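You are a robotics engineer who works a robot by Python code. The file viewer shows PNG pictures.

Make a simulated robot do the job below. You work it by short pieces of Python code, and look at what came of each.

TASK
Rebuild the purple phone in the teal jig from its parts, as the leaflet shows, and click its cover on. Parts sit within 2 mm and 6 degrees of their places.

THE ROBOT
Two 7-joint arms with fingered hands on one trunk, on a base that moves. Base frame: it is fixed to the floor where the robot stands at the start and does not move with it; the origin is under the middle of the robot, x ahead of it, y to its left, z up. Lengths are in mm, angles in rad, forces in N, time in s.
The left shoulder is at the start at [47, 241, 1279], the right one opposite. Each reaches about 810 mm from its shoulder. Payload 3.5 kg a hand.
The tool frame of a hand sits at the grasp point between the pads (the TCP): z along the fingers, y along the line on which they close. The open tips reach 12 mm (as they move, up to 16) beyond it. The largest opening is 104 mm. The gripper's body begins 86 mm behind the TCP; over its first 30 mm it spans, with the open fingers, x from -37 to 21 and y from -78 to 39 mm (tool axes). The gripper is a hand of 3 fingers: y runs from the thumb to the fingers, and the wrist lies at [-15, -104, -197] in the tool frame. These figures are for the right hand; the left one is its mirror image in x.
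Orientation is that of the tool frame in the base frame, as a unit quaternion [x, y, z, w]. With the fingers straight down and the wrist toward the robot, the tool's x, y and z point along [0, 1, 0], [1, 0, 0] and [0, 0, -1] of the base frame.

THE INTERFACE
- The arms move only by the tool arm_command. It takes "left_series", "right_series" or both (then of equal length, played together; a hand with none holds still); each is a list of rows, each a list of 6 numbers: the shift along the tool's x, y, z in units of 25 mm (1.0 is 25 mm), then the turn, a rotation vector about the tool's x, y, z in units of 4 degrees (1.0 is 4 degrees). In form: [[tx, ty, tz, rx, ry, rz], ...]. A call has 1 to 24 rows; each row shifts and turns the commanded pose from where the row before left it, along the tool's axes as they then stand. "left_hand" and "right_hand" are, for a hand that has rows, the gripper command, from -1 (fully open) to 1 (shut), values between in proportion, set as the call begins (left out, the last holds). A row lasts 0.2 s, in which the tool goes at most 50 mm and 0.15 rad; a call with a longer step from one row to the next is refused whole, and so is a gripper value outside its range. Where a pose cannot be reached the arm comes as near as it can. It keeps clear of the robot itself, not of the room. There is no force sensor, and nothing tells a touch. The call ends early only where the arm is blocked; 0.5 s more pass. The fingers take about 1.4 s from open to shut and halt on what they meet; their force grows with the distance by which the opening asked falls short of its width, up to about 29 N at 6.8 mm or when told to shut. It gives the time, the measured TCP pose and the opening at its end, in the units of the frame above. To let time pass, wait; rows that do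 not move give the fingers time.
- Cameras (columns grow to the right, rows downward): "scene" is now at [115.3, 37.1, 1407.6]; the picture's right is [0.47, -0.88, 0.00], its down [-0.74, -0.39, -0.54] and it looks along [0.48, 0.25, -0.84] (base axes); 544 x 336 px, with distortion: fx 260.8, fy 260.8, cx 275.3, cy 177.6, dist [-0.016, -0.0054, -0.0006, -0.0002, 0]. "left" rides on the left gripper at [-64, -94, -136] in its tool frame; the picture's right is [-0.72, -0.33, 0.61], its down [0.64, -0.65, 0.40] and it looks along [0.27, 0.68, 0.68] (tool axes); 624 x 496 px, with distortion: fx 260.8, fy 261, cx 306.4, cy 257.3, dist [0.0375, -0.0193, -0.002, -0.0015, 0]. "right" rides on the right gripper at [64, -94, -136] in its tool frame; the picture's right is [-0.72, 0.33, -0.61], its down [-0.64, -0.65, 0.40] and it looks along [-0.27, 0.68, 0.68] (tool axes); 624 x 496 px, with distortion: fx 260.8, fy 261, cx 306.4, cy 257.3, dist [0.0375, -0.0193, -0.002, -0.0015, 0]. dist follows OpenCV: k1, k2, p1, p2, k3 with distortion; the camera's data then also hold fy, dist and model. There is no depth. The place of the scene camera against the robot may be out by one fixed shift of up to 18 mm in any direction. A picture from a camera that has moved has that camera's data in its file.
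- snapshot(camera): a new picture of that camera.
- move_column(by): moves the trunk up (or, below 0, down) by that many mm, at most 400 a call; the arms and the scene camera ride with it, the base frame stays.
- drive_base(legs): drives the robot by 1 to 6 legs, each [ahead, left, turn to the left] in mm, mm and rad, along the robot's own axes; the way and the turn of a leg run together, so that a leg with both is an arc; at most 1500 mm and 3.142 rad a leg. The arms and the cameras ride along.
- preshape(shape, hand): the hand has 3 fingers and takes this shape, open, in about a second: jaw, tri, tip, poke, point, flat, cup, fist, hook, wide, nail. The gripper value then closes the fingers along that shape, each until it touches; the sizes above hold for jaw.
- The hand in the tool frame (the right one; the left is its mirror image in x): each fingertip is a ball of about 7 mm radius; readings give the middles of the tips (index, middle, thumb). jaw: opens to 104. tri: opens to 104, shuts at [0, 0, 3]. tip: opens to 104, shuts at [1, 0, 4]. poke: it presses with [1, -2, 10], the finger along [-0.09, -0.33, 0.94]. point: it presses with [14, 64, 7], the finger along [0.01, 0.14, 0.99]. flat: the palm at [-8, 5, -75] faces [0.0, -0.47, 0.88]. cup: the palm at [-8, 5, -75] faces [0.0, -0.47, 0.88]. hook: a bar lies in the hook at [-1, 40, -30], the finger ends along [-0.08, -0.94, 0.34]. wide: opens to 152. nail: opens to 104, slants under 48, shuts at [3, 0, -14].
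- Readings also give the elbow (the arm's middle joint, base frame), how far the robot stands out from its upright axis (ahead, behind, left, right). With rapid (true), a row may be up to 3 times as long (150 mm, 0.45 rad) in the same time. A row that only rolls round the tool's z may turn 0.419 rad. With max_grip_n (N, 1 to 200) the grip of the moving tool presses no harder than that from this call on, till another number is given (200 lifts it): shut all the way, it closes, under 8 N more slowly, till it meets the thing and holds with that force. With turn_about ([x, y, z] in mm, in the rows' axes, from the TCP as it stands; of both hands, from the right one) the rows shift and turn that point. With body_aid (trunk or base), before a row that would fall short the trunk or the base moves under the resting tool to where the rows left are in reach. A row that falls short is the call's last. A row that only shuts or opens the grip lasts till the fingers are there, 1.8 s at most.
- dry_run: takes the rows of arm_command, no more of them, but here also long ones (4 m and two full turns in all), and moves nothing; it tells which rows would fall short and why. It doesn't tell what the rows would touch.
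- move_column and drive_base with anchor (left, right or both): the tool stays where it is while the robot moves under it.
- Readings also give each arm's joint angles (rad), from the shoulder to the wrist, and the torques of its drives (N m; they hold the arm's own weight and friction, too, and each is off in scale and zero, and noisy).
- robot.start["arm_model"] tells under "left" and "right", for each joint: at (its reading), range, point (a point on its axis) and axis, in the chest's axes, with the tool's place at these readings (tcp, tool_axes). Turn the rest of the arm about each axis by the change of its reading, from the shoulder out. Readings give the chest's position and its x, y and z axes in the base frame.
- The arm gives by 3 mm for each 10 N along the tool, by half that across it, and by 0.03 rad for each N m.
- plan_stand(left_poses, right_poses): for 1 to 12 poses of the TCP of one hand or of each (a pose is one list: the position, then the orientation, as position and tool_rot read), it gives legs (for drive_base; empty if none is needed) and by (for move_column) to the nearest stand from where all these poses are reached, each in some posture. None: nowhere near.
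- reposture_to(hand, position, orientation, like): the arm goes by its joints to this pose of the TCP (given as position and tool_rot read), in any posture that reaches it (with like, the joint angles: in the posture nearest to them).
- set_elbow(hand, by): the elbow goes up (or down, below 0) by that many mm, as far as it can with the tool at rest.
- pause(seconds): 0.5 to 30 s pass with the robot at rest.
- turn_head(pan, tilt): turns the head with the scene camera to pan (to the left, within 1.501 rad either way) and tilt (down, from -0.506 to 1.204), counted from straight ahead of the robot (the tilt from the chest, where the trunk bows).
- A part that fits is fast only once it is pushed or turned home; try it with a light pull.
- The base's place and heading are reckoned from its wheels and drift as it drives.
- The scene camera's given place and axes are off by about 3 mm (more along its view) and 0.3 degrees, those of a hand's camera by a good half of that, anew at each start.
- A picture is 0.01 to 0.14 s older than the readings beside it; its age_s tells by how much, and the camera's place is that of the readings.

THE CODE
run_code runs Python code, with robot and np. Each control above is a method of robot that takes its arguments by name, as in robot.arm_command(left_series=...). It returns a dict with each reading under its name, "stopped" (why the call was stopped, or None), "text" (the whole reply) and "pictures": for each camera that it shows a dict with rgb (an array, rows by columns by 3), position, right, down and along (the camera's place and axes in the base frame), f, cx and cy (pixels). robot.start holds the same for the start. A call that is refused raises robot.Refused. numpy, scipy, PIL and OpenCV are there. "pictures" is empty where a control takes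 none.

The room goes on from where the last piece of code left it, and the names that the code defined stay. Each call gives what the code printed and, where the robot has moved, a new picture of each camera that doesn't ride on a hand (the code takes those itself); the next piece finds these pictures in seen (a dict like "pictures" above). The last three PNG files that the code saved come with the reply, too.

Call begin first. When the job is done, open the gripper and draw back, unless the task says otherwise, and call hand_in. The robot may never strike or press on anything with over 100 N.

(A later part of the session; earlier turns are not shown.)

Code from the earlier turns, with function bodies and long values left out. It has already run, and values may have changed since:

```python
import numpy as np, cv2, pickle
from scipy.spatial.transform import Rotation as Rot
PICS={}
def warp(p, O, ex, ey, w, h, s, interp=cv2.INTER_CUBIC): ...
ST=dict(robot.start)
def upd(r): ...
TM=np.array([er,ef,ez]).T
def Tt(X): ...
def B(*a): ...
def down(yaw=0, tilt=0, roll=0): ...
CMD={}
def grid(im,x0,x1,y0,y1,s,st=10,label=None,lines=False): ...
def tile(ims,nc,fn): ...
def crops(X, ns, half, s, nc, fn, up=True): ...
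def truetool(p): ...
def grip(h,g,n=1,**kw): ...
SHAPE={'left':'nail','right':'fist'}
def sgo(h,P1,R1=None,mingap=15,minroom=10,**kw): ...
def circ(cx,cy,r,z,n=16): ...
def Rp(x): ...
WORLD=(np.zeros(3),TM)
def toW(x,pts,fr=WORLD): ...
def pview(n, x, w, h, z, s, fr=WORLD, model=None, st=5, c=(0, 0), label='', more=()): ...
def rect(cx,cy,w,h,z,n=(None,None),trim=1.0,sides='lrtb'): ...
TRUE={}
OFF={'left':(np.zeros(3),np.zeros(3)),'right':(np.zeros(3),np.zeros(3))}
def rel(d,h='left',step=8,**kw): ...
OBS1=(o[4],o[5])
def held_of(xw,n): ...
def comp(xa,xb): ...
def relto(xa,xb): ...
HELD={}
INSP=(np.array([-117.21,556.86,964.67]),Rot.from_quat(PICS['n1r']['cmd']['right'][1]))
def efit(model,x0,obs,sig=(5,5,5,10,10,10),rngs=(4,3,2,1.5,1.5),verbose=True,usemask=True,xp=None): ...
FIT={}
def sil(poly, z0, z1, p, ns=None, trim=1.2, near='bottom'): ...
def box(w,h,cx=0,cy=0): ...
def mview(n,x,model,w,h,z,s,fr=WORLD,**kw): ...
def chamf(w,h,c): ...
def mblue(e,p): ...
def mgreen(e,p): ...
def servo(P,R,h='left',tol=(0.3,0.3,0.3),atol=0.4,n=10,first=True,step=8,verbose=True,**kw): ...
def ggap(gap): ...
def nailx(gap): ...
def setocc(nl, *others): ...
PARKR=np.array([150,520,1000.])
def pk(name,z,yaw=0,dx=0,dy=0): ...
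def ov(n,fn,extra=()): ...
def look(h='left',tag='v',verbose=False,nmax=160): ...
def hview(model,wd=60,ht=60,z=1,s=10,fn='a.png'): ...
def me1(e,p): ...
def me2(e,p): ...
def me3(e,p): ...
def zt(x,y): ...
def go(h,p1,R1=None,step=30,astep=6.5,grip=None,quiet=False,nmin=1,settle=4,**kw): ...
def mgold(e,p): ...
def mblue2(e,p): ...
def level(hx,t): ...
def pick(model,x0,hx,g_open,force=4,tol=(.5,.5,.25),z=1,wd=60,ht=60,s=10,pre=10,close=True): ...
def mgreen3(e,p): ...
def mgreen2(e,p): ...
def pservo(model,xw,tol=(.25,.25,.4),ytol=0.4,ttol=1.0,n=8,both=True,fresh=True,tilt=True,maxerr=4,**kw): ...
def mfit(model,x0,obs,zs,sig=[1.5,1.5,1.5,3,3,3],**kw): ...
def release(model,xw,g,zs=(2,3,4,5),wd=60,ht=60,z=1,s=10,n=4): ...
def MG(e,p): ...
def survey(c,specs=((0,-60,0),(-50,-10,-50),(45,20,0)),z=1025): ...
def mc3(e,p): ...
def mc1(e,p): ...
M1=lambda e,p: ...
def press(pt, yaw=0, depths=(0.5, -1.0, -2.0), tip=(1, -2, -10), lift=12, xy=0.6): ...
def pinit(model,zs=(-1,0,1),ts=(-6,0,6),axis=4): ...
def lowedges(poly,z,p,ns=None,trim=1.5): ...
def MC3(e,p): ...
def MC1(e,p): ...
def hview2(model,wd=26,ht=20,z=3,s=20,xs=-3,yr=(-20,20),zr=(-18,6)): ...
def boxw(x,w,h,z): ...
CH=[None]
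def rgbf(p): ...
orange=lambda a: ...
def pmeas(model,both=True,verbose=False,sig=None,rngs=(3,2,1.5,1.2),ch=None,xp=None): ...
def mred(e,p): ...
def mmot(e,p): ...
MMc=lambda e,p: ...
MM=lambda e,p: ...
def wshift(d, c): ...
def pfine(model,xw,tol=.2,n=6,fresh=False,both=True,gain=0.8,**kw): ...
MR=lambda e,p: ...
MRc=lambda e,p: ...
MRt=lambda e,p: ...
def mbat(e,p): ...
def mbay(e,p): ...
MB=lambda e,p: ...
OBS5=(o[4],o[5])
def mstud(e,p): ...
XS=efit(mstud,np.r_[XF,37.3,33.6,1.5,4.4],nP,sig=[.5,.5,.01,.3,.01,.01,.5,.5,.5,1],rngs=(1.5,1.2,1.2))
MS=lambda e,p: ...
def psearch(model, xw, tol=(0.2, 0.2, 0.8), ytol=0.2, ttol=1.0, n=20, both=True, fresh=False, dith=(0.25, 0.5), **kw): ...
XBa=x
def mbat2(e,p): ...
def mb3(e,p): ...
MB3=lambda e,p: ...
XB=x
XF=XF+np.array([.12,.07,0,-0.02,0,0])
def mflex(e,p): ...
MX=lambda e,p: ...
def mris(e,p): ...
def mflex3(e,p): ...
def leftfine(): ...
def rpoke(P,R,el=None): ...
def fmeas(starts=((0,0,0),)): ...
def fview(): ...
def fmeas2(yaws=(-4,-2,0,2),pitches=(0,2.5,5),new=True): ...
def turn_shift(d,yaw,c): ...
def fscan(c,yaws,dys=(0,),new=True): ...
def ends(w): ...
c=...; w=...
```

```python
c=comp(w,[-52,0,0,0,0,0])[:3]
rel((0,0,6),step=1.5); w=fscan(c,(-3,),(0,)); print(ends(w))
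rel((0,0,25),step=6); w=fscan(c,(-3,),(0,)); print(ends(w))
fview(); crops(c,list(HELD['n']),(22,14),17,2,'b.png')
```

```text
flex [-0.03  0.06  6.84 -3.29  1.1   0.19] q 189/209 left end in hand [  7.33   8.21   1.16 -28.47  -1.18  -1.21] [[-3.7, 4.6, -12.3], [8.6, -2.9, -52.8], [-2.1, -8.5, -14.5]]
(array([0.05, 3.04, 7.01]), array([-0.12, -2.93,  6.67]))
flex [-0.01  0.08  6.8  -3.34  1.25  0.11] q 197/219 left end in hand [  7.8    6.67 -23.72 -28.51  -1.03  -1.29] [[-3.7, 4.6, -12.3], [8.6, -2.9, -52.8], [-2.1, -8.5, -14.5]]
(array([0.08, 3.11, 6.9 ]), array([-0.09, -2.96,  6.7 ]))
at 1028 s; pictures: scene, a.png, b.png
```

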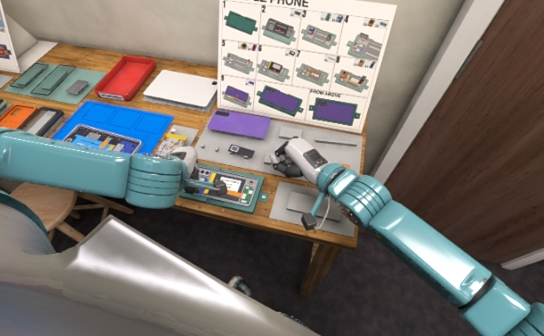

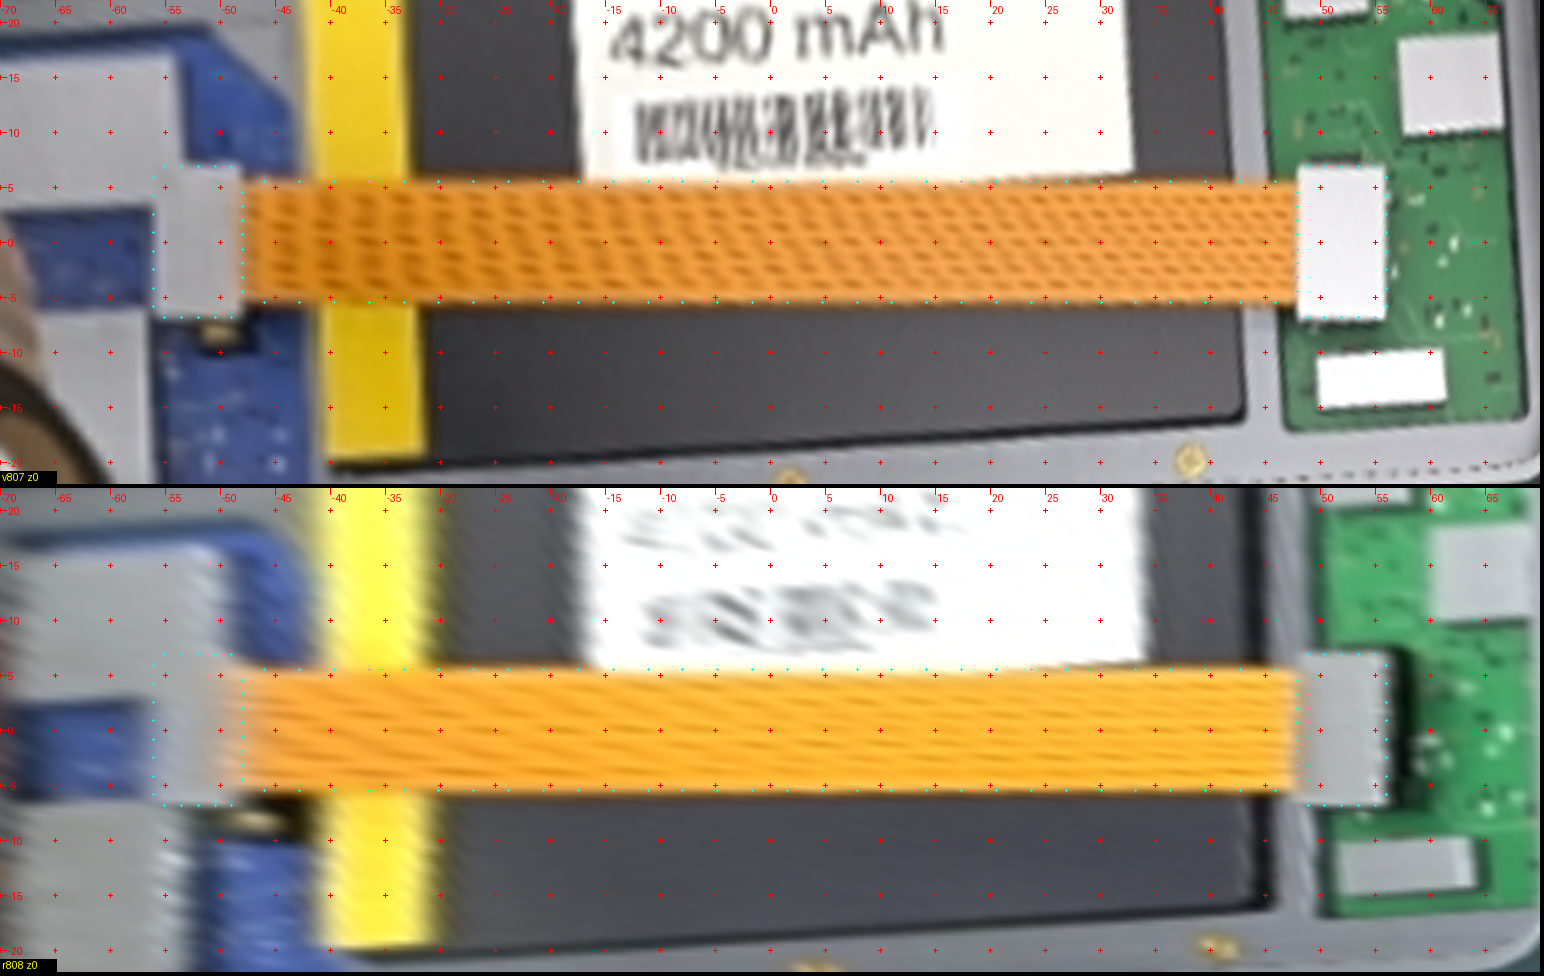

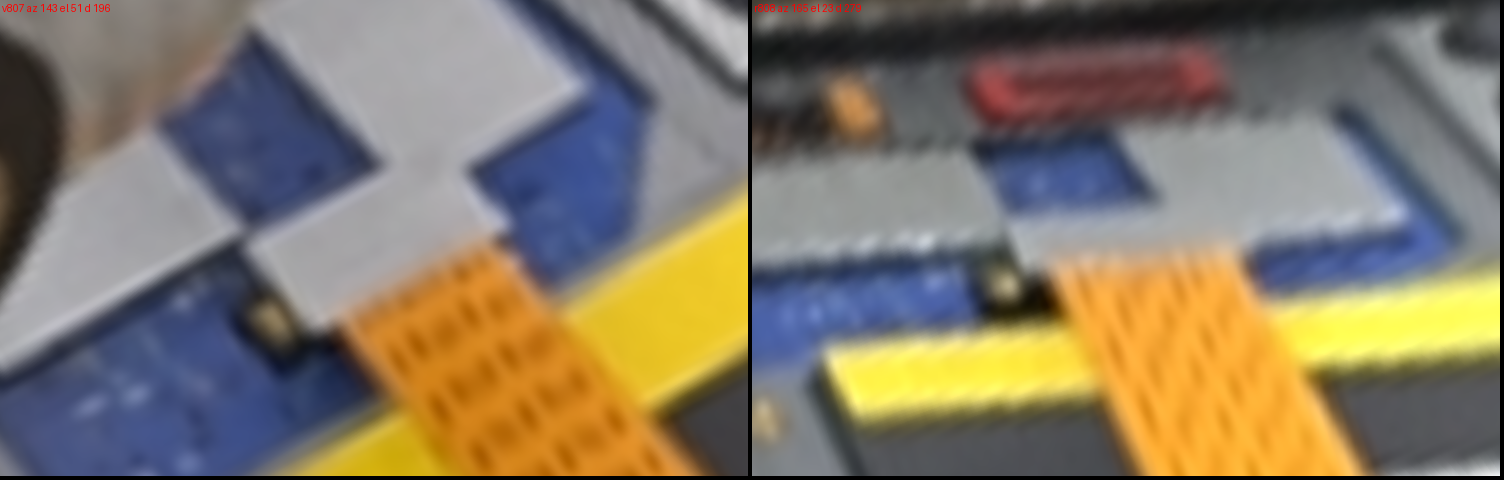

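```python
sgo('left',(-240,395,915),down(0))
upd(robot.preshape(shape='poke',hand='left')); SHAPE['left']='poke'; grip('left',-1.0,5); print(ST['left_fingertips'],ST['left_grip_width'])
RK=Rot.from_rotvec(B(np.radians(14),0,0))*down(0)
def tipw(): return Tt(TRUE['left'][0]+TRUE['left'][1]@np.array(ST['left_fingertips'][0]))
def touch(pt,R=None,extra=0.7,r=7.0,start=3.0,verbose=True):
    # bring the left fingertip down on the table point pt until the arm gives by extra
    R=R or RK; off=Tt(R.apply(np.array(ST['left_fingertips'][0]))); P=np.array(pt,float)+[0,0,r]-off
    servo(P+[0,0,start+8],R,tol=(1,1,1.2),n=1,verbose=False,step=15)
    servo(P+[0,0,start],R,tol=(.6,.6,.6),n=3,verbose=False,step=4)
    z0=Tt(CMD['left'][0])[2]; h0=tipw()[2]
    for k in range(1,9):
        rel((0,0,-0.9),step=1,settle=2); look(nmax=80); give=(tipw()[2]-h0)-(Tt(CMD['left'][0])[2]-z0)
        if verbose: print('  tip',tipw()-pt,'give %.2f'%give,ST['left_fingertips'][0])
        if give>extra+0.5 and tipw()[2]-pt[2]<r+1.5: break
def occpoke():
    nl,nr=HELD['n']; P,M=truetool(PICS[nl]); b=np.array(PICS[nl]['st']['left_fingertips'][0]); dr=np.array([0.09,-0.33,0.94])
    c=np.array([b-dr*t for t in range(0,56,6)]+[[-10,-15,-38],[-10,-30,-40],[-8,-40,-65]]); occ=(P+c@M.T,np.r_[np.linspace(8,11,10),12,13,20])
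    PICS[nl]['occ']=occ; PICS[nr]['occ']=occ
def ffit(x0):
    nl=look(nmax=100); nr=look('right',tag='r',nmax=100); HELD['n']=(nl,nr); occpoke(); res=[]
    for x in x0:
        x=efit(MX,x,[nl,nr],usemask=False,sig=[2,2,1,3,3,2],rngs=(2.5,1.5,1.2),verbose=False); res.append((FIT['q'][0],x,FIT['q']))
    _,x,q=max(res,key=lambda r:r[0]); HELD['w']=x; print('ends',ends(x),'q %d/%d'%q,'tip',tipw()-pk('flex',0)[:3]); return x
cL=comp(w,[-52,0,0,0,0,0])[:3]; cL[2]=XF[2]+6.75
touch(cL)
w=ffit([w]); fview()
```

```text
left at [-240.5  393.7  917.2] err [-0.5 -1.3  2.2] rot err [0.47 0.52 0.2 ] w 0.0
[[-3.4, 0.2, 2.9], [9.6, -4.6, -47.5], [-5.6, -3.0, -41.1]] 0.0
  tip [0.35 0.56 8.45] give -0.13 [-3.4, 0.2, 2.9]
  tip [0.43 0.49 7.48] give -0.20 [-3.4, 0.2, 2.9]
  tip [0.4  0.5  7.48] give 0.70 [-3.4, 0.2, 2.9]
  tip [0.46 0.81 6.97] give 1.09 [-3.4, 0.2, 2.9]
  tip [0.62 0.38 6.85] give 1.87 [-3.4, 0.2, 2.9]
ends (array([0.12, 2.89, 6.9 ]), array([-0.04, -2.9 ,  6.97])) q 164/189 tip [-51.3    3.42  13.59]
at 1040 s; pictures: scene, a.png
```

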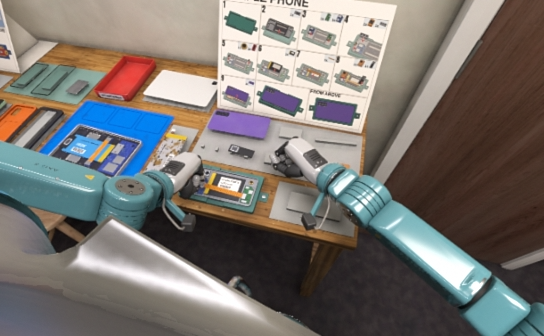

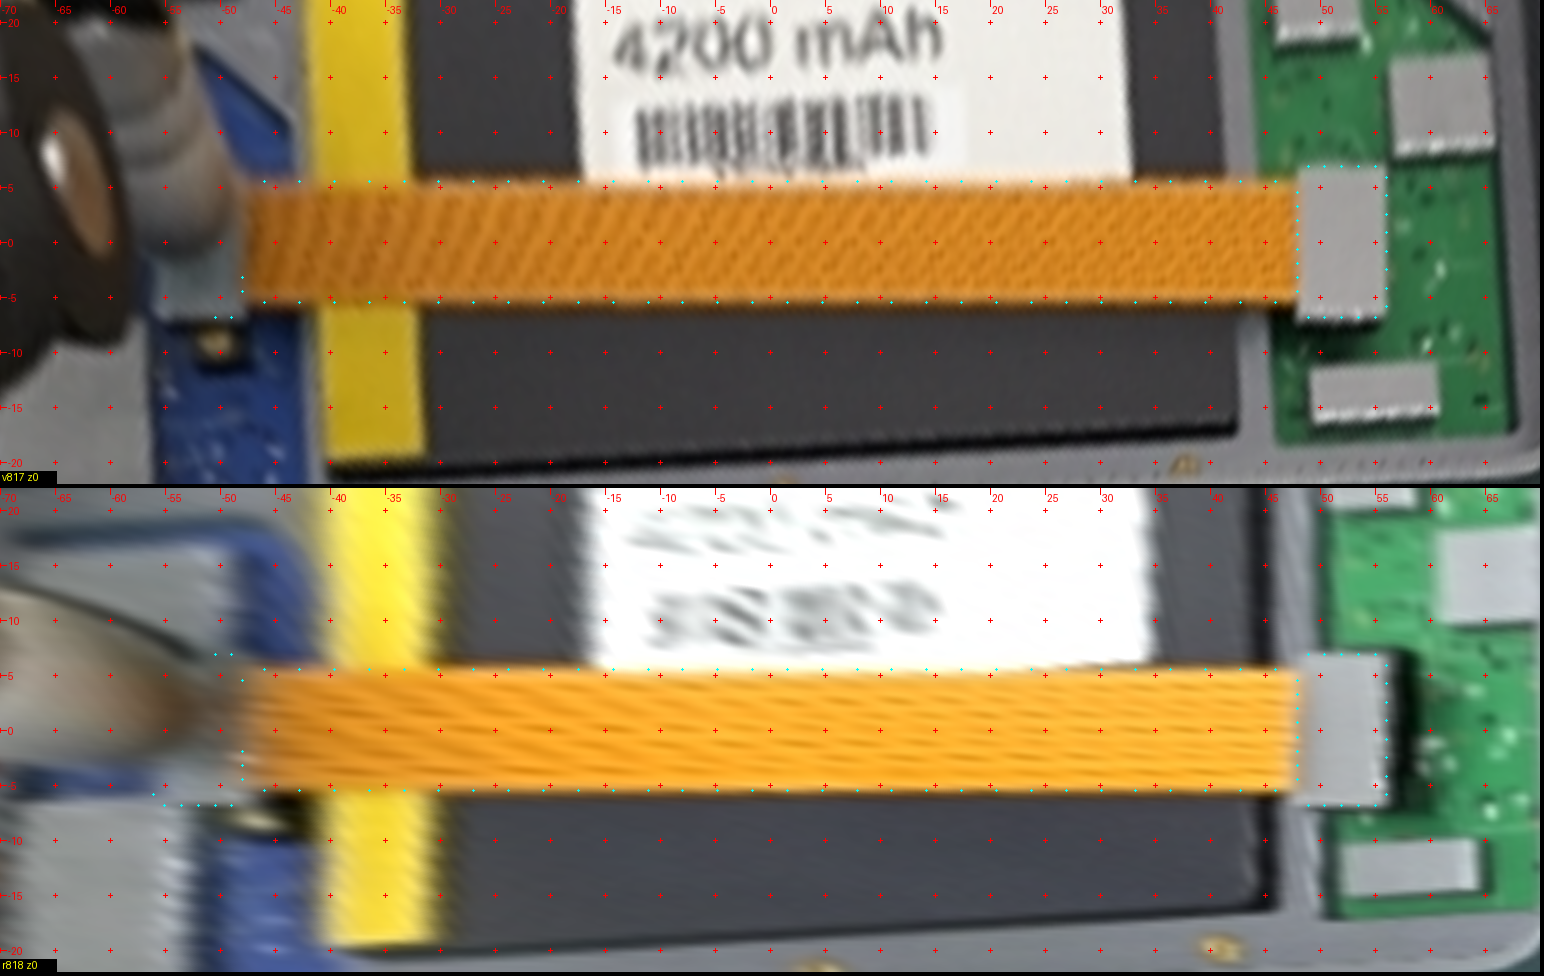

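```python
def shifted(w,end,d):
    sg=-1 if end==0 else 1
    a=comp(w,[-52,0,0,0,0,0])[:3]; b=comp(w,[52,0,0,0,0,0])[:3]
    if end==0: a[:2]+=d; b[0]+=d[0]
    else: b[:2]+=d; a[0]+=d[0]
    x=w.copy(); x[:3]=(a+b)/2; x[3]=np.degrees(np.arctan2(b[1]-a[1],b[0]-a[0])); return x
def dragend(end,n=5,tol=0.4):
    global w
    for i in range(n):
        e=ends(w)[end][:2]
        if np.abs(e).max()<tol: break
        d=-np.clip(e,-1.5,1.5)*0.9; rel((d[0],d[1],0),step=0.7,settle=3)
        w=ffit([w,shifted(w,end,d)]); print('   ',ST['left_fingertips'][0])
rel((0,0,0.5),step=1)
dragend(0,n=4); fview()
```

```text
ends (array([0.18, 2.72, 6.78]), array([ 0.03, -2.81,  7.01])) q 176/197 tip [-52.9    4.16  13.28]
    [-1.5, 1.4, 3.2]
ends (array([0.18, 2.59, 6.92]), array([ 0.04, -2.79,  7.02])) q 174/194 tip [-52.44   3.51  13.2 ]
    [-1.5, 1.4, 3.2]
ends (array([0.08, 2.89, 6.71]), array([-0.08, -2.85,  6.9 ])) q 161/186 tip [-52.    -3.61  13.27]
    [-2.2, -1.7, 2.5]
ends (array([-0.03,  3.11,  6.86]), array([-0.2 , -2.93,  7.01])) q 161/183 tip [-52.8   -1.67  12.33]
    [-1.8, 2.1, 4.2]
at 1047 s; pictures: scene, a.png
```

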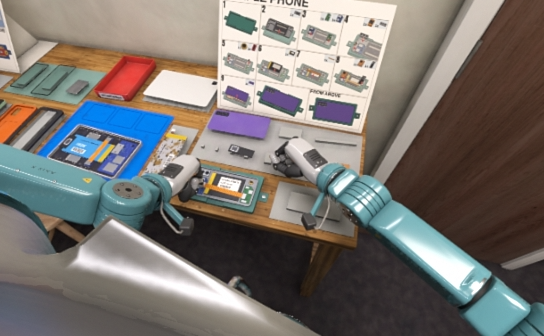

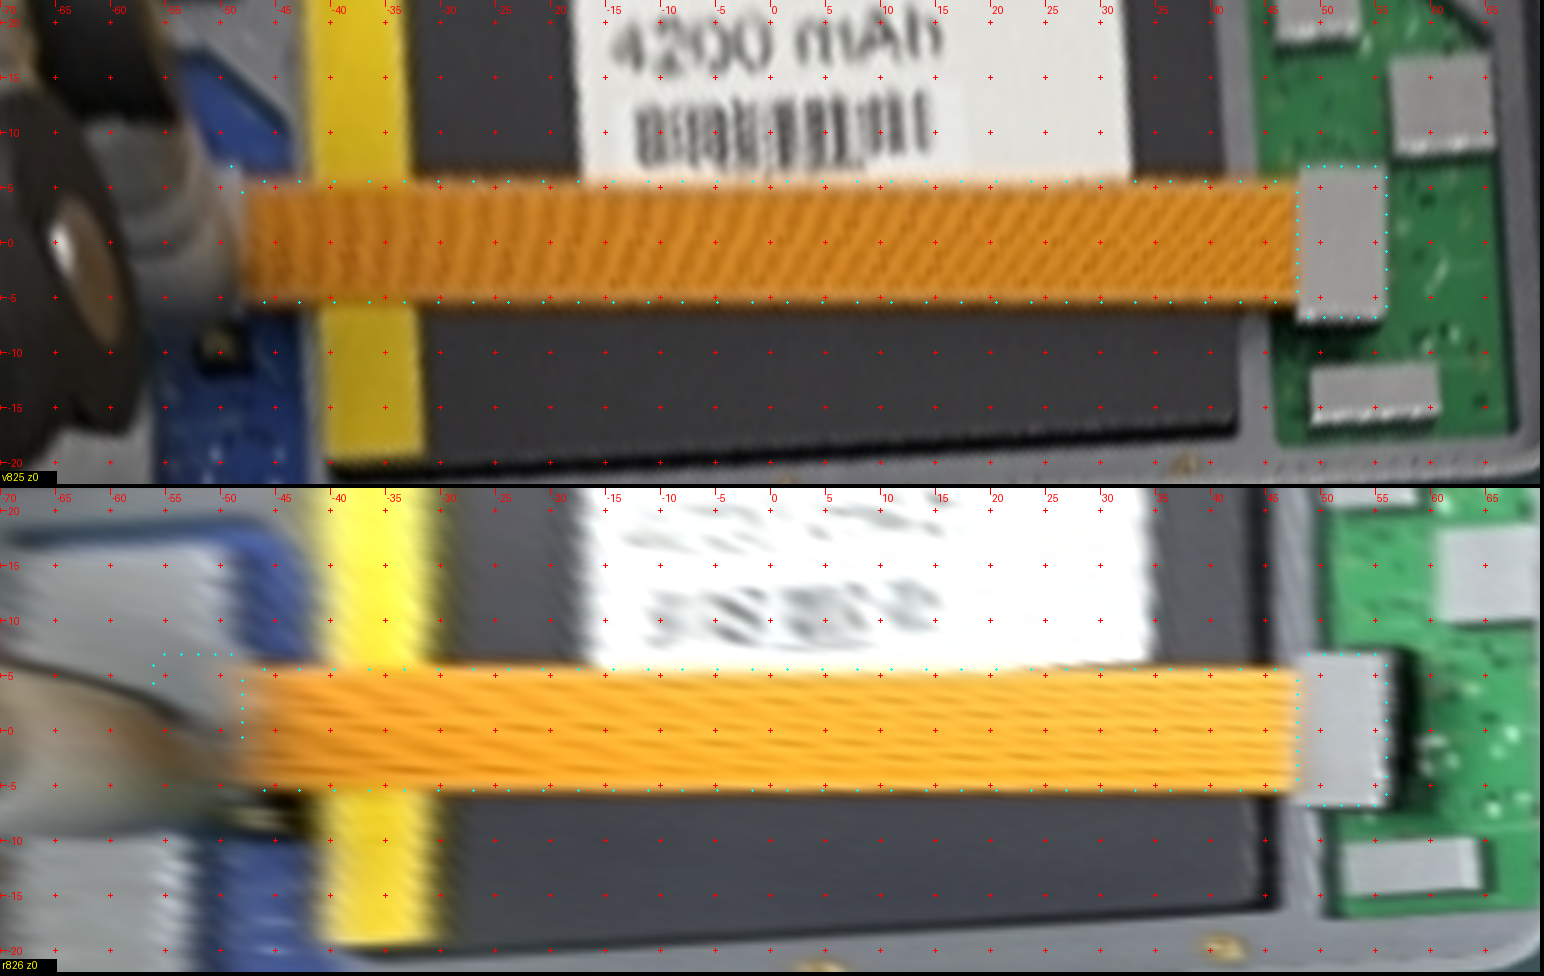

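```python
rel((0,0,12),step=3); w=ffit([w])
xo=np.array([64.5,507.5,862,2,0,0.])
ims=[]
for k in ('lo1','lo2'):
    p=PICS[k]; M=Rp(xo); O=toW(xo,np.array([[15.9,-30,8]]),WORLD)[0]
    im=warp(p,O,TM@M[:,1],-TM@M[:,2],60,20,26); ims.append(grid(im,-30,30,-12,8,26,2,k))
tile(ims,1,'a.png')
```

```text
ends (array([-0.04,  3.32,  7.12]), array([-0.21, -2.73,  6.75])) q 190/216 tip [-53.21  -1.44  24.26]
at 1048 s; pictures: scene, a.png
```

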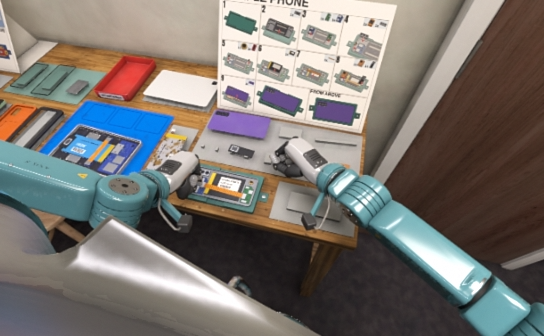

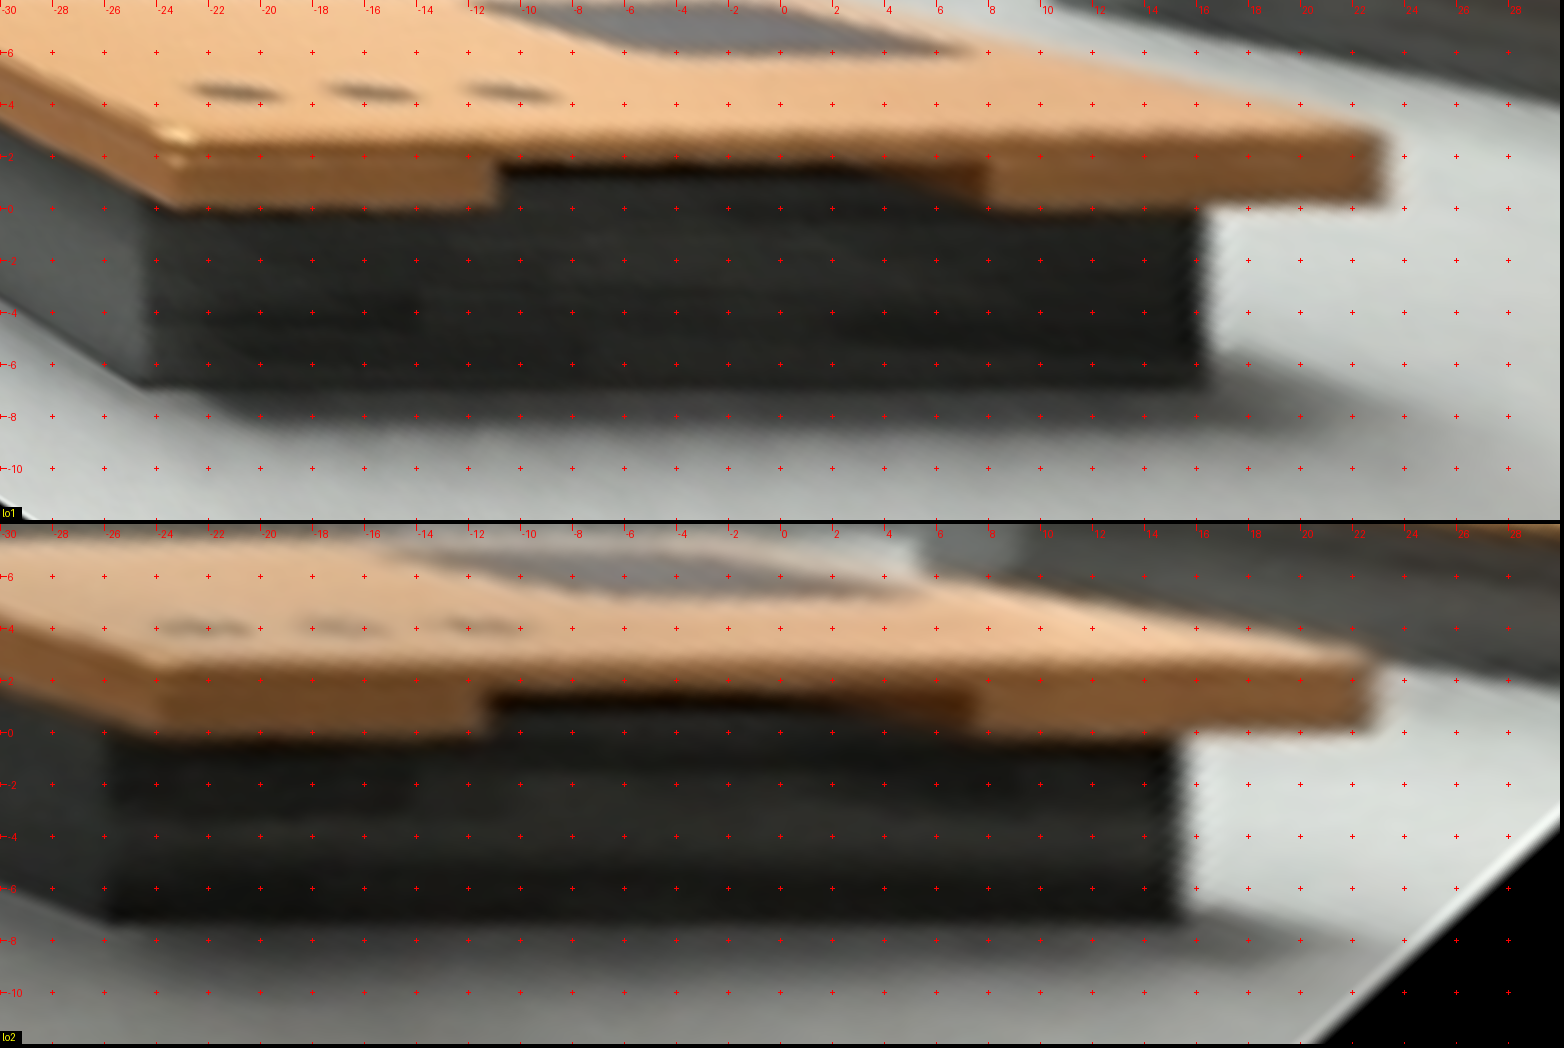

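```python
off=Tt(RK.apply(np.array(ST['left_fingertips'][0]))); c0=pk('flex',11.7,dx=-50.3,dy=19.5)[:3]
servo(c0-off+[0,0,8],RK,tol=(1,1,1),n=1,verbose=False); servo(c0-off,RK,tol=(.6,.6,.4),n=4,step=3)
for i in range(7):
    rel((0,-1.0,0),step=0.7,settle=3)
    w=ffit([w,shifted(w,0,np.array([0,-1.]))]); print('    cmd-true',Tt(TRUE['left'][0]-CMD['left'][0]),ST['left_fingertips'][0])
    if ends(w)[0][1]<0.5: break
fview()
```

```text
v831 it 1 err [-0.    0.07 -0.36] [-0.17 -0.06  0.05] n 94
ends (array([-0.03,  3.25,  7.14]), array([-0.2 , -2.73,  6.63])) q 189/210 tip [-50.82  19.36  11.46]
    cmd-true [-0.66 -2.18  2.77] [-1.5, 1.5, 3.4]
ends (array([-0.04,  2.91,  7.13]), array([-0.2 , -2.89,  6.59])) q 183/204 tip [-50.74  18.01  12.05]
    cmd-true [-0.98 -2.77  2.69] [-1.9, 1.9, 2.8]
ends (array([0.03, 2.94, 7.07]), array([-0.14, -2.92,  6.59])) q 187/203 tip [-50.29  15.24  10.58]
    cmd-true [-0.63 -2.82  2.56] [-2.0, -0.1, 3.7]
ends (array([0.03, 2.92, 7.12]), array([-0.14, -2.93,  6.61])) q 184/202 tip [-50.21  16.1   11.85]
    cmd-true [-0.54 -2.18  2.91] [-2.0, 1.3, 3.1]
ends (array([0.02, 2.95, 6.98]), array([-0.14, -2.91,  6.6 ])) q 185/202 tip [-50.49  15.72  10.77]
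    cmd-true [-0.32 -2.48  2.64] [-1.5, 2.0, 4.1]
ends (array([-0.04,  2.78,  6.83]), array([-0.18, -2.76,  6.9 ])) q 185/199 tip [-50.35  11.8   12.23]
    cmd-true [-0.5  -3.19  3.11] [-1.8, 0.1, 2.6]
ends (array([0.03, 2.57, 6.85]), array([-0.1 , -2.67,  6.91])) q 171/187 tip [-49.09   7.61  11.62]
    cmd-true [-1.34 -1.05  3.  ] [-3.9, -5.2, 1.8]
at 1062 s; pictures: scene, a.png
```

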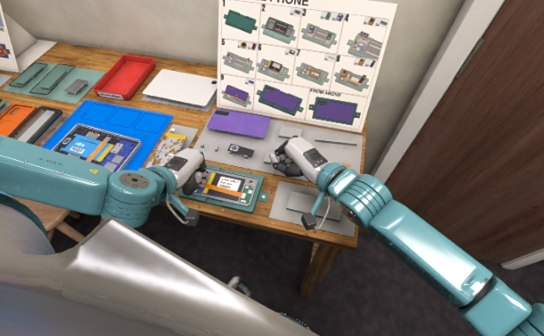

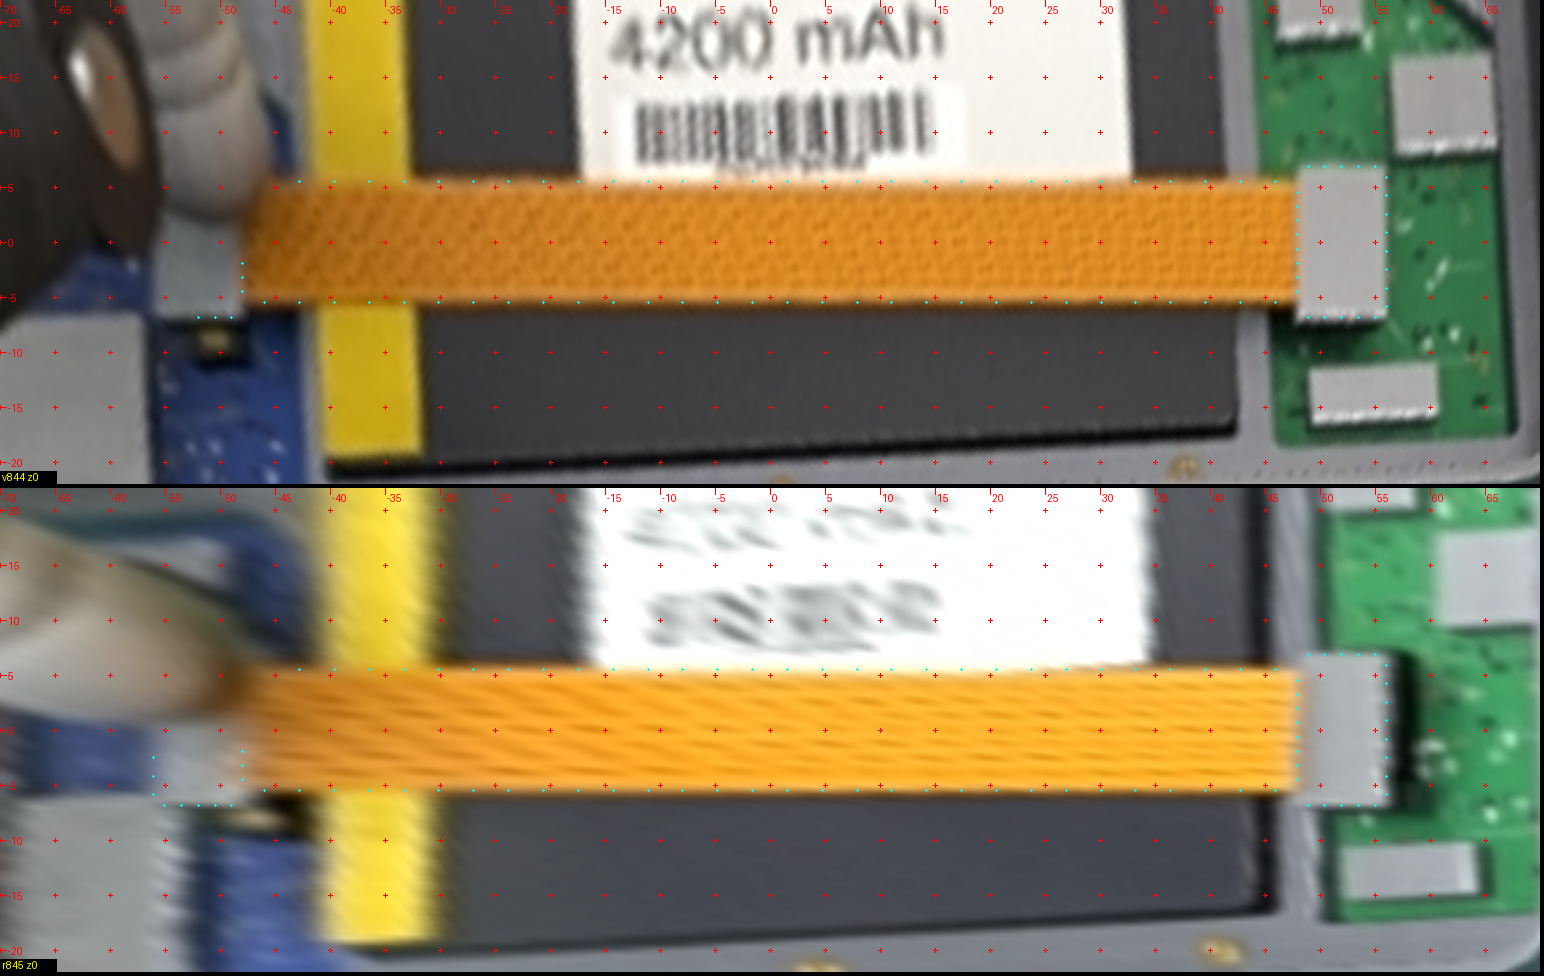

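```python
rel((0,2,12),step=3); w=ffit([w]); XFx=w.copy()
rel((0,0,40),step=12)
sgo('right',OBS5[0]+[30,0,40],OBS5[1]); sgo('right',(20,520,980),OBS1[1]); sgo('right',PARKR+[50,0,0],INSP[1])
sgo('left',(-220,470,935),down(0))
upd(robot.preshape(shape='fist',hand='left')); SHAPE['left']='fist'
nS=survey((-195,508),specs=((0,-55,0),(-50,0,-70),(45,-10,10),(0,-100,0)),z=1022)
nO=survey((64,507),specs=((-10,-50,0),(35,-10,0),(-45,0,-50)),z=1022)
print(nS,nO,[PICS[k]['nreg'] for k in nS+nO])
xs=np.array([-195,510,862,-4,0,0.])
tile([pview(k,xs,80,36,1,9.5) for k in nS],2,'a.png'); tile([pview(k,xo,44,60,2.8,11) for k in nO],3,'b.png')
```

```text
ends (array([0.79, 2.36, 6.8 ]), array([ 0.66, -2.84,  6.45])) q 114/192 tip [-49.73  13.1   22.68]
right at [-55.3 466.3 947.9] err [-1.5  1.3 -0.1] rot err [-0.22 -0.25 -0.2 ] w 0.0
right at [ 19.5 522.4 979.6] err [-0.5  2.4 -0.4] rot err [-0.28  0.03 -0.26] w 0.0
right at [ 198.7  522.  1002.2] err [-1.3  2.   2.2] rot err [-0.08 -0.14 -0.33] w 0.0
left at [-219.2  467.5  938.4] err [ 0.8 -2.5  3.4] rot err [ 0.38  0.44 -0.05] w 0.0
['v848', 'v849', 'v850', 'v851'] ['v852', 'v853', 'v854'] [114, 126, 90, 160, 108, 73, 31]
at 1088 s; pictures: scene, a.png, b.png
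```

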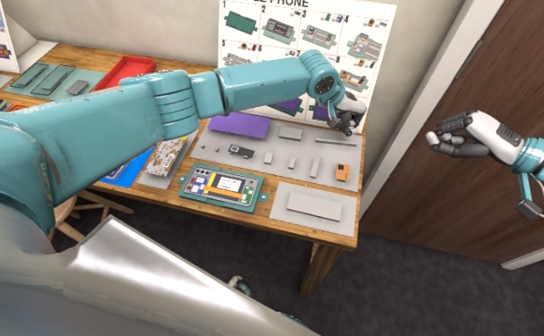

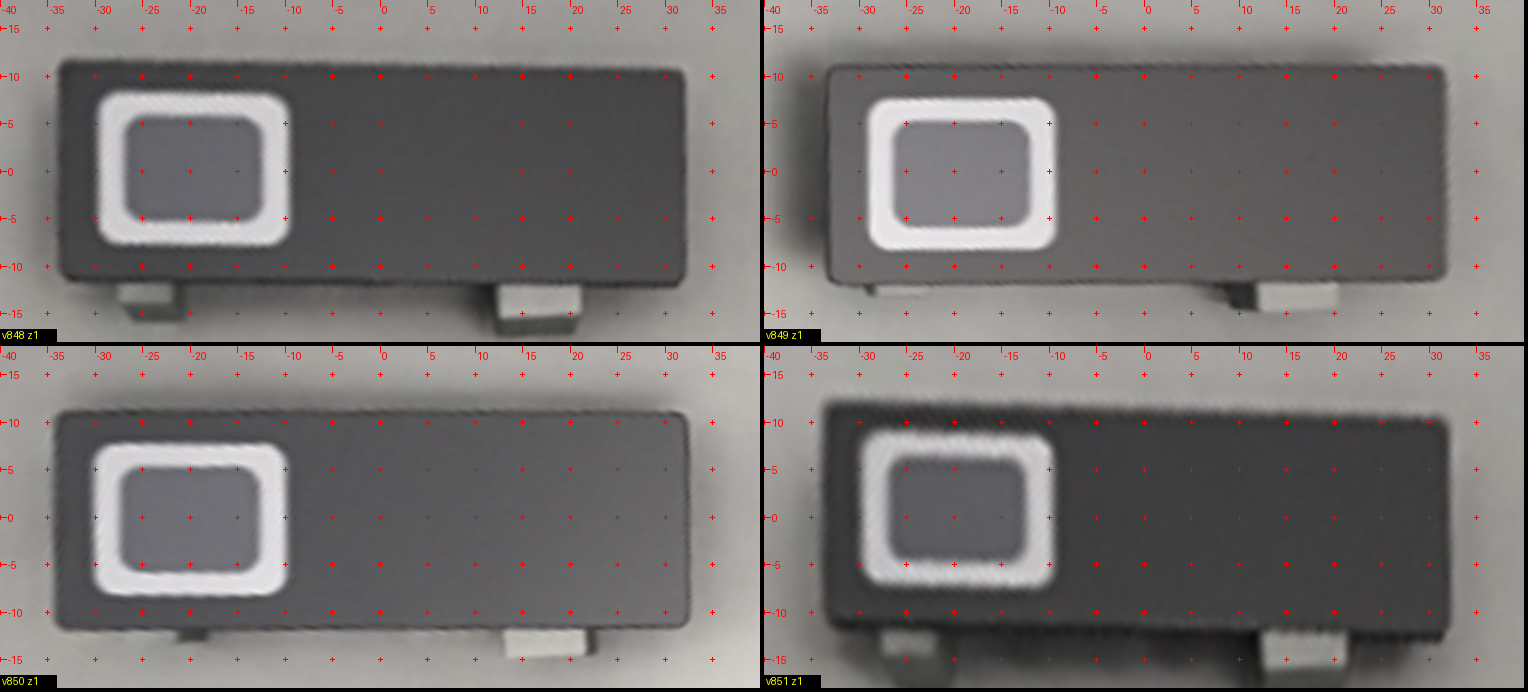

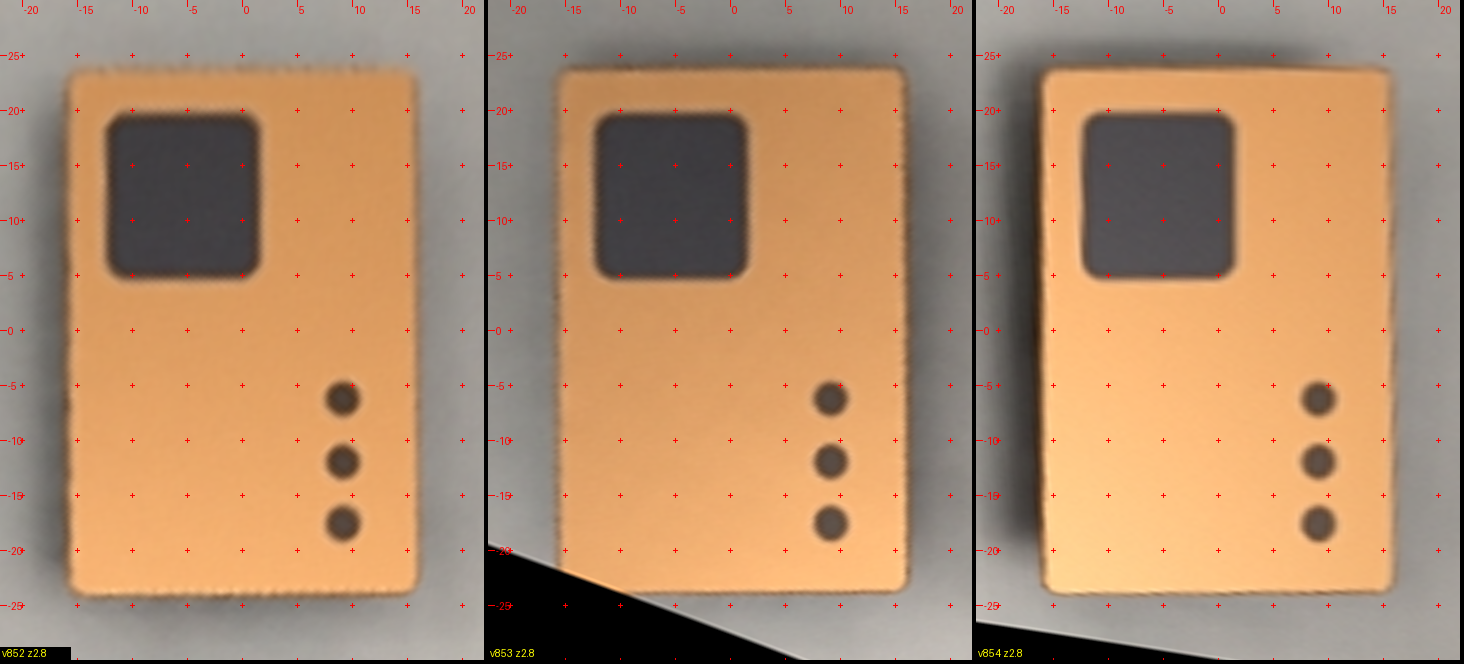

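```python
def mpl(e,p):
    W,L,H,sx,sy,sw,sl,hx_,hy,hp,hr=e
    return np.concatenate([sil(box(W,L),0,H,p,ns=[14,20,14,20],trim=2),rect(sx,sy,sw,sl,H,n=(8,8),trim=2.2)]+[circ(hx_,hy+hp*i,hr,H,8) for i in(-1,0,1)])
XO=efit(mpl,[64.5,507.5,862,2,0,0,31.8,47.7,2.8,-5.4,12.2,14,15,9.1,-11.9,5.7,1.6],nO+['lo1','lo2'],sig=[2,2,2,2,2,2]+[1]*11,rngs=(2,1.5,1.2,1.2)); EO=XO[6:].copy(); MO=lambda e,p:mpl(EO,p)
def msp(e,p):
    L,W,H,sx,sl,sw,il,iw=e
    return np.concatenate([sil(box(L,W),0,H,p,ns=[28,10,28,10],trim=2),rect(sx,0,sl,sw,H+.05,n=(12,9),trim=2.5),rect(sx,0,il,iw,H+.05,n=(8,6),trim=2.5)])
XSp=efit(msp,[-195.7,509.8,860.8,-4,0,2.8,65.8,22.4,2.6,-18.8,20,15.8,14.6,11.2],nS,sig=[2,2,2,2,4,4]+[1]*8,rngs=(2.5,2,1.5,1.2,1.2)); ESP=XSp[6:].copy(); MSP=lambda e,p:msp(ESP,p)
sgo('left',(-100,500,930),down(0))
nP=survey((-200,392),specs=((30,-10,10),(0,-50,0),(-40,5,-70)),z=1025)
XFx=efit(MX,pk('flex',6.8,-3.3),nP,sig=[2,2,1,3,3,2],rngs=(2.5,1.5,1.2)); print(relto(pk('flex',0),XFx),ends(XFx))
x=efit(MB3,XB,nP,sig=[1,1,1,1,1,1],rngs=(1.5,1.2)); print('blue',relto(pk('blue',0),x[:6]))
x=efit(mbat2,XBa,nP,sig=[1,1,1,1,1,1],rngs=(1.5,1.2)); print('bat',relto(pk('bat',0),x))
CH[0]=orange; x=efit(MS,XS[:6],nP,sig=[1,1,.01,.5,.01,.01],rngs=(1.5,1.2,1.2)); CH[0]=None; print('frame',relto(XS[:6],x))
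tile([pview(nP[1],XF,180,84,6.0,8.5)],1,'a.png')
```

```text
fit [ 64.59 507.42 861.93   2.33  -0.1    0.16  30.97  47.31   3.05  -5.37  12.25  13.96  15.18   8.99 -11.94   5.66   1.54] in 538/609 med 0.14 sd [0.04 0.04 0.08 0.16 0.11 0.18]
fit [-195.57  509.66  861.66   -3.75   -1.73    2.68   65.85   23.1     1.92  -18.94   19.65   15.79   14.38   11.17] in 543/584 med 0.09 sd [0.07 0.03 0.29 0.1  0.71 0.32]
left at [-101.4  495.8  930. ] err [-1.4 -4.2  0. ] rot err [0.17 0.71 0.11] w 0.0
fit [-198.91  386.44  864.67   -3.06   -0.58   -0.29] in 160/258 med 0.37 sd [0.11 0.05 0.17 0.1  1.91 0.32]
[ 0.58 -0.04  6.75 -3.14 -0.58 -0.29] (array([0.66, 2.8 , 6.49]), array([ 0.5 , -2.89,  7.01]))
fit [-259.39  387.76  860.21    0.47    0.16    1.02] in 215/229 med 0.10 sd [0.13 0.05 0.25 0.32 0.58 0.64]
blue [ 0.2  -0.44  2.29  0.39  0.16  1.02]
fit [-199.45  398.4   859.9    -0.1     0.2    -0.16] in 305/472 med 0.26 sd [0.04 0.06 0.13 0.1  0.34 0.25]
bat [ 0.01 -0.29  1.98 -0.18  0.2  -0.16]
fit [-208.67  398.5   857.92    0.13   -0.     -0.  ] in 192/204 med 0.17 sd [0.05 0.05 0.01 0.06 0.01 0.01]
frame [-0.06 -0.1  -0.    0.07 -0.    0.  ]
at 1096 s; pictures: scene, a.png
```

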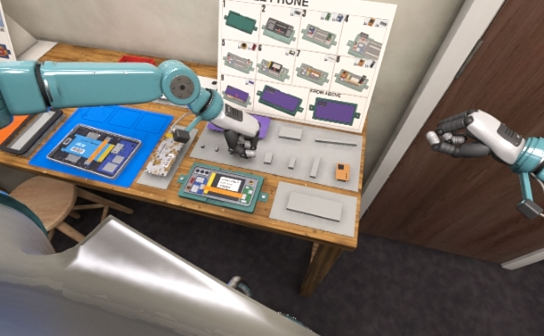

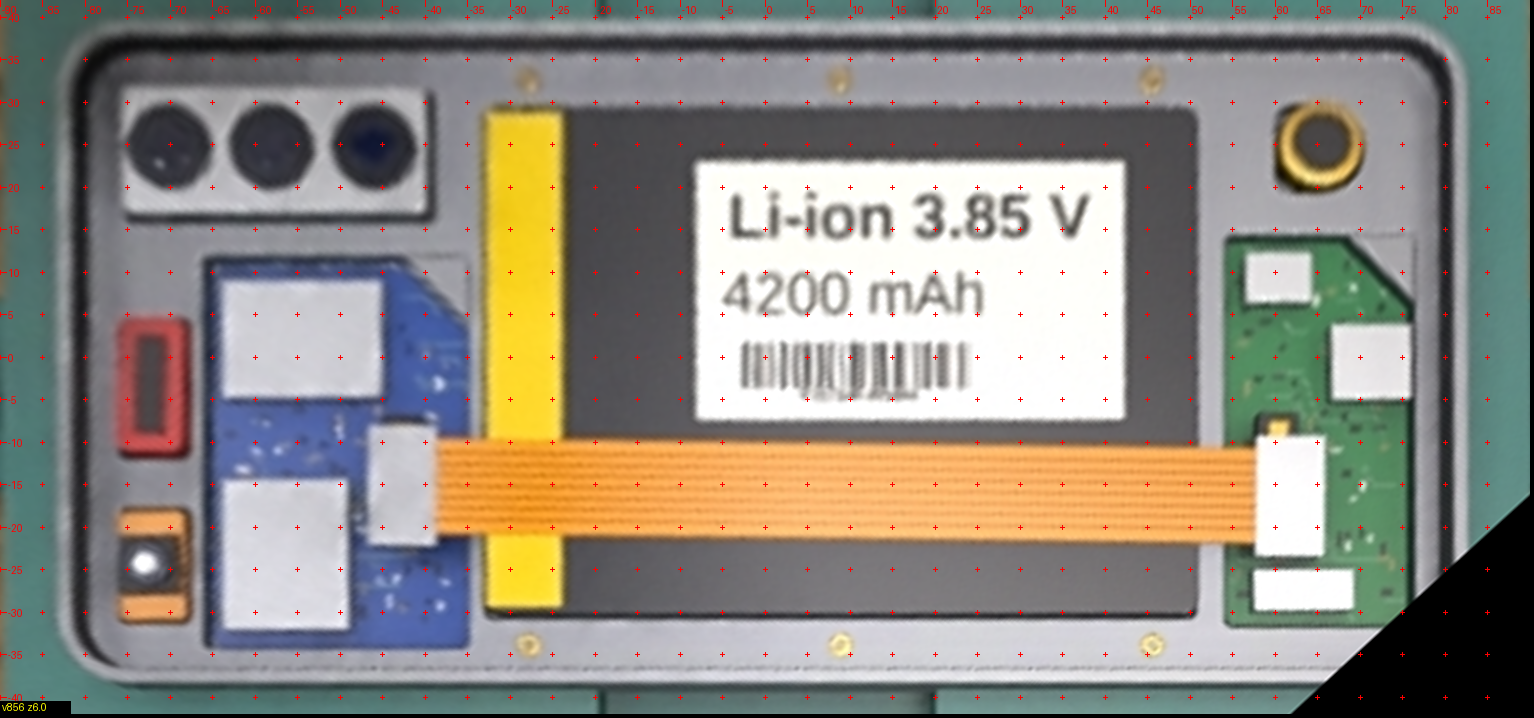

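```python
w=efit(MX,pk('flex',6.8,-0.6,dx=0.5,dy=-3.4),nP,sig=[2,2,1,3,3,2],rngs=(2.5,1.5,1.2)); print(ends(w))
XF=XF+np.array([-.16,-.15,0,0.03,0,0])
sgo('left',(-160,400,920),down(0))
upd(robot.preshape(shape='poke',hand='left')); SHAPE['left']='poke'; grip('left',-1.0,4); print(ST['left_fingertips'])
def ffit1(x0):
    nl=look(nmax=100); HELD['n']=(nl,nl); occpoke(); res=[]
    for x in x0:
        x=efit(MX,x,[nl],usemask=False,sig=[2,2,.01,3,.01,.01],rngs=(2.5,1.5,1.2),verbose=False); res.append((FIT['q'][0],x,FIT['q']))
    _,x,q=max(res,key=lambda r:r[0]); HELD['w']=x; e=ends(x); print('ends',e[0][:2],e[1][:2],'q %d/%d'%q,'tip',tipw()-pk('flex',0)[:3],ST['left_fingertips'][0]); return x
def nudge(end,goal,zc=13.0,dirn=1,n=9):
    # push one connector sideways until its y error reaches goal
    global w
    R=down(0); off=Tt(R.apply(np.array(ST['left_fingertips'][0]))); c=comp(w,[(-51,52)[end],0,0,0,0,0])[:3]
    c0=np.array([c[0],c[1]-dirn*(7+8.0),XF[2]+zc])
    go('left',c0-off+[0,0,12]-OFF['left'][0],R,quiet=True,step=15,settle=0)
    servo(c0-off+[0,0,4],R,tol=(1,1,1),n=1,verbose=False,step=5); servo(c0-off,R,tol=(.8,.7,.3),n=5,step=3,verbose=False)
    w=ffit1([w])
    for i in range(n):
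        rem=dirn*(goal-ends(w)[end][1])
        if rem<0.35: break
        d=dirn*float(np.clip(rem*0.8,0.4,1.0)); rel((0,d,0),step=0.5,settle=2)
        w=ffit1([w,shifted(w,end,np.array([0,d*1.3])),shifted(shifted(w,0,np.array([0,2.*dirn])),1,np.array([0,2.*dirn]))])
    rel((0,-dirn*2,0),step=1,settle=0); rel((0,0,12),step=4,settle=0)
w[2]=XF[2]+6.75; w[4:]=0
nudge(1,-2.0)
w=ffit1([w]); tile([mview(HELD['n'][0],w,MX,140,44,0,11)],1,'a.png')
```

```text
fit [-198.83  382.67  864.75   -0.59    0.51    0.06] in 300/332 med 0.15 sd [0.08 0.03 0.12 0.05 1.29 0.24]
(array([ 0.66, -3.2 ,  6.88]), array([ 0.65, -4.42,  6.78]))
left at [-160.6  397.1  921.5] err [-0.6 -2.9  1.5] rot err [0.1  0.8  0.27] w 0.0
[[-2.4, 0.1, 3.4], [8.7, -4.5, -46.9], [-6.1, -3.2, -41.4]]
ends [ 0.83 -3.09] [ 0.82 -4.05] q 11/11 tip [ 52.18 -19.51  12.84] [-2.4, 0.1, 3.4]
ends [ 0.86 -3.21] [ 0.86 -3.87] q 7/8 tip [ 53.09 -18.39  12.9 ] [-3.6, 0.1, 3.4]
ends [ 1.22 -2.98] [ 1.21 -1.16] q 6/7 tip [ 54.29 -17.01  12.94] [-3.6, 0.1, 3.4]
ends [ 0.9  -2.46] [ 0.9  -1.88] q 9/10 tip [ 54.56 -20.27  25.03] [-3.6, 0.1, 3.4]
at 1111 s; pictures: scene, a.png
```

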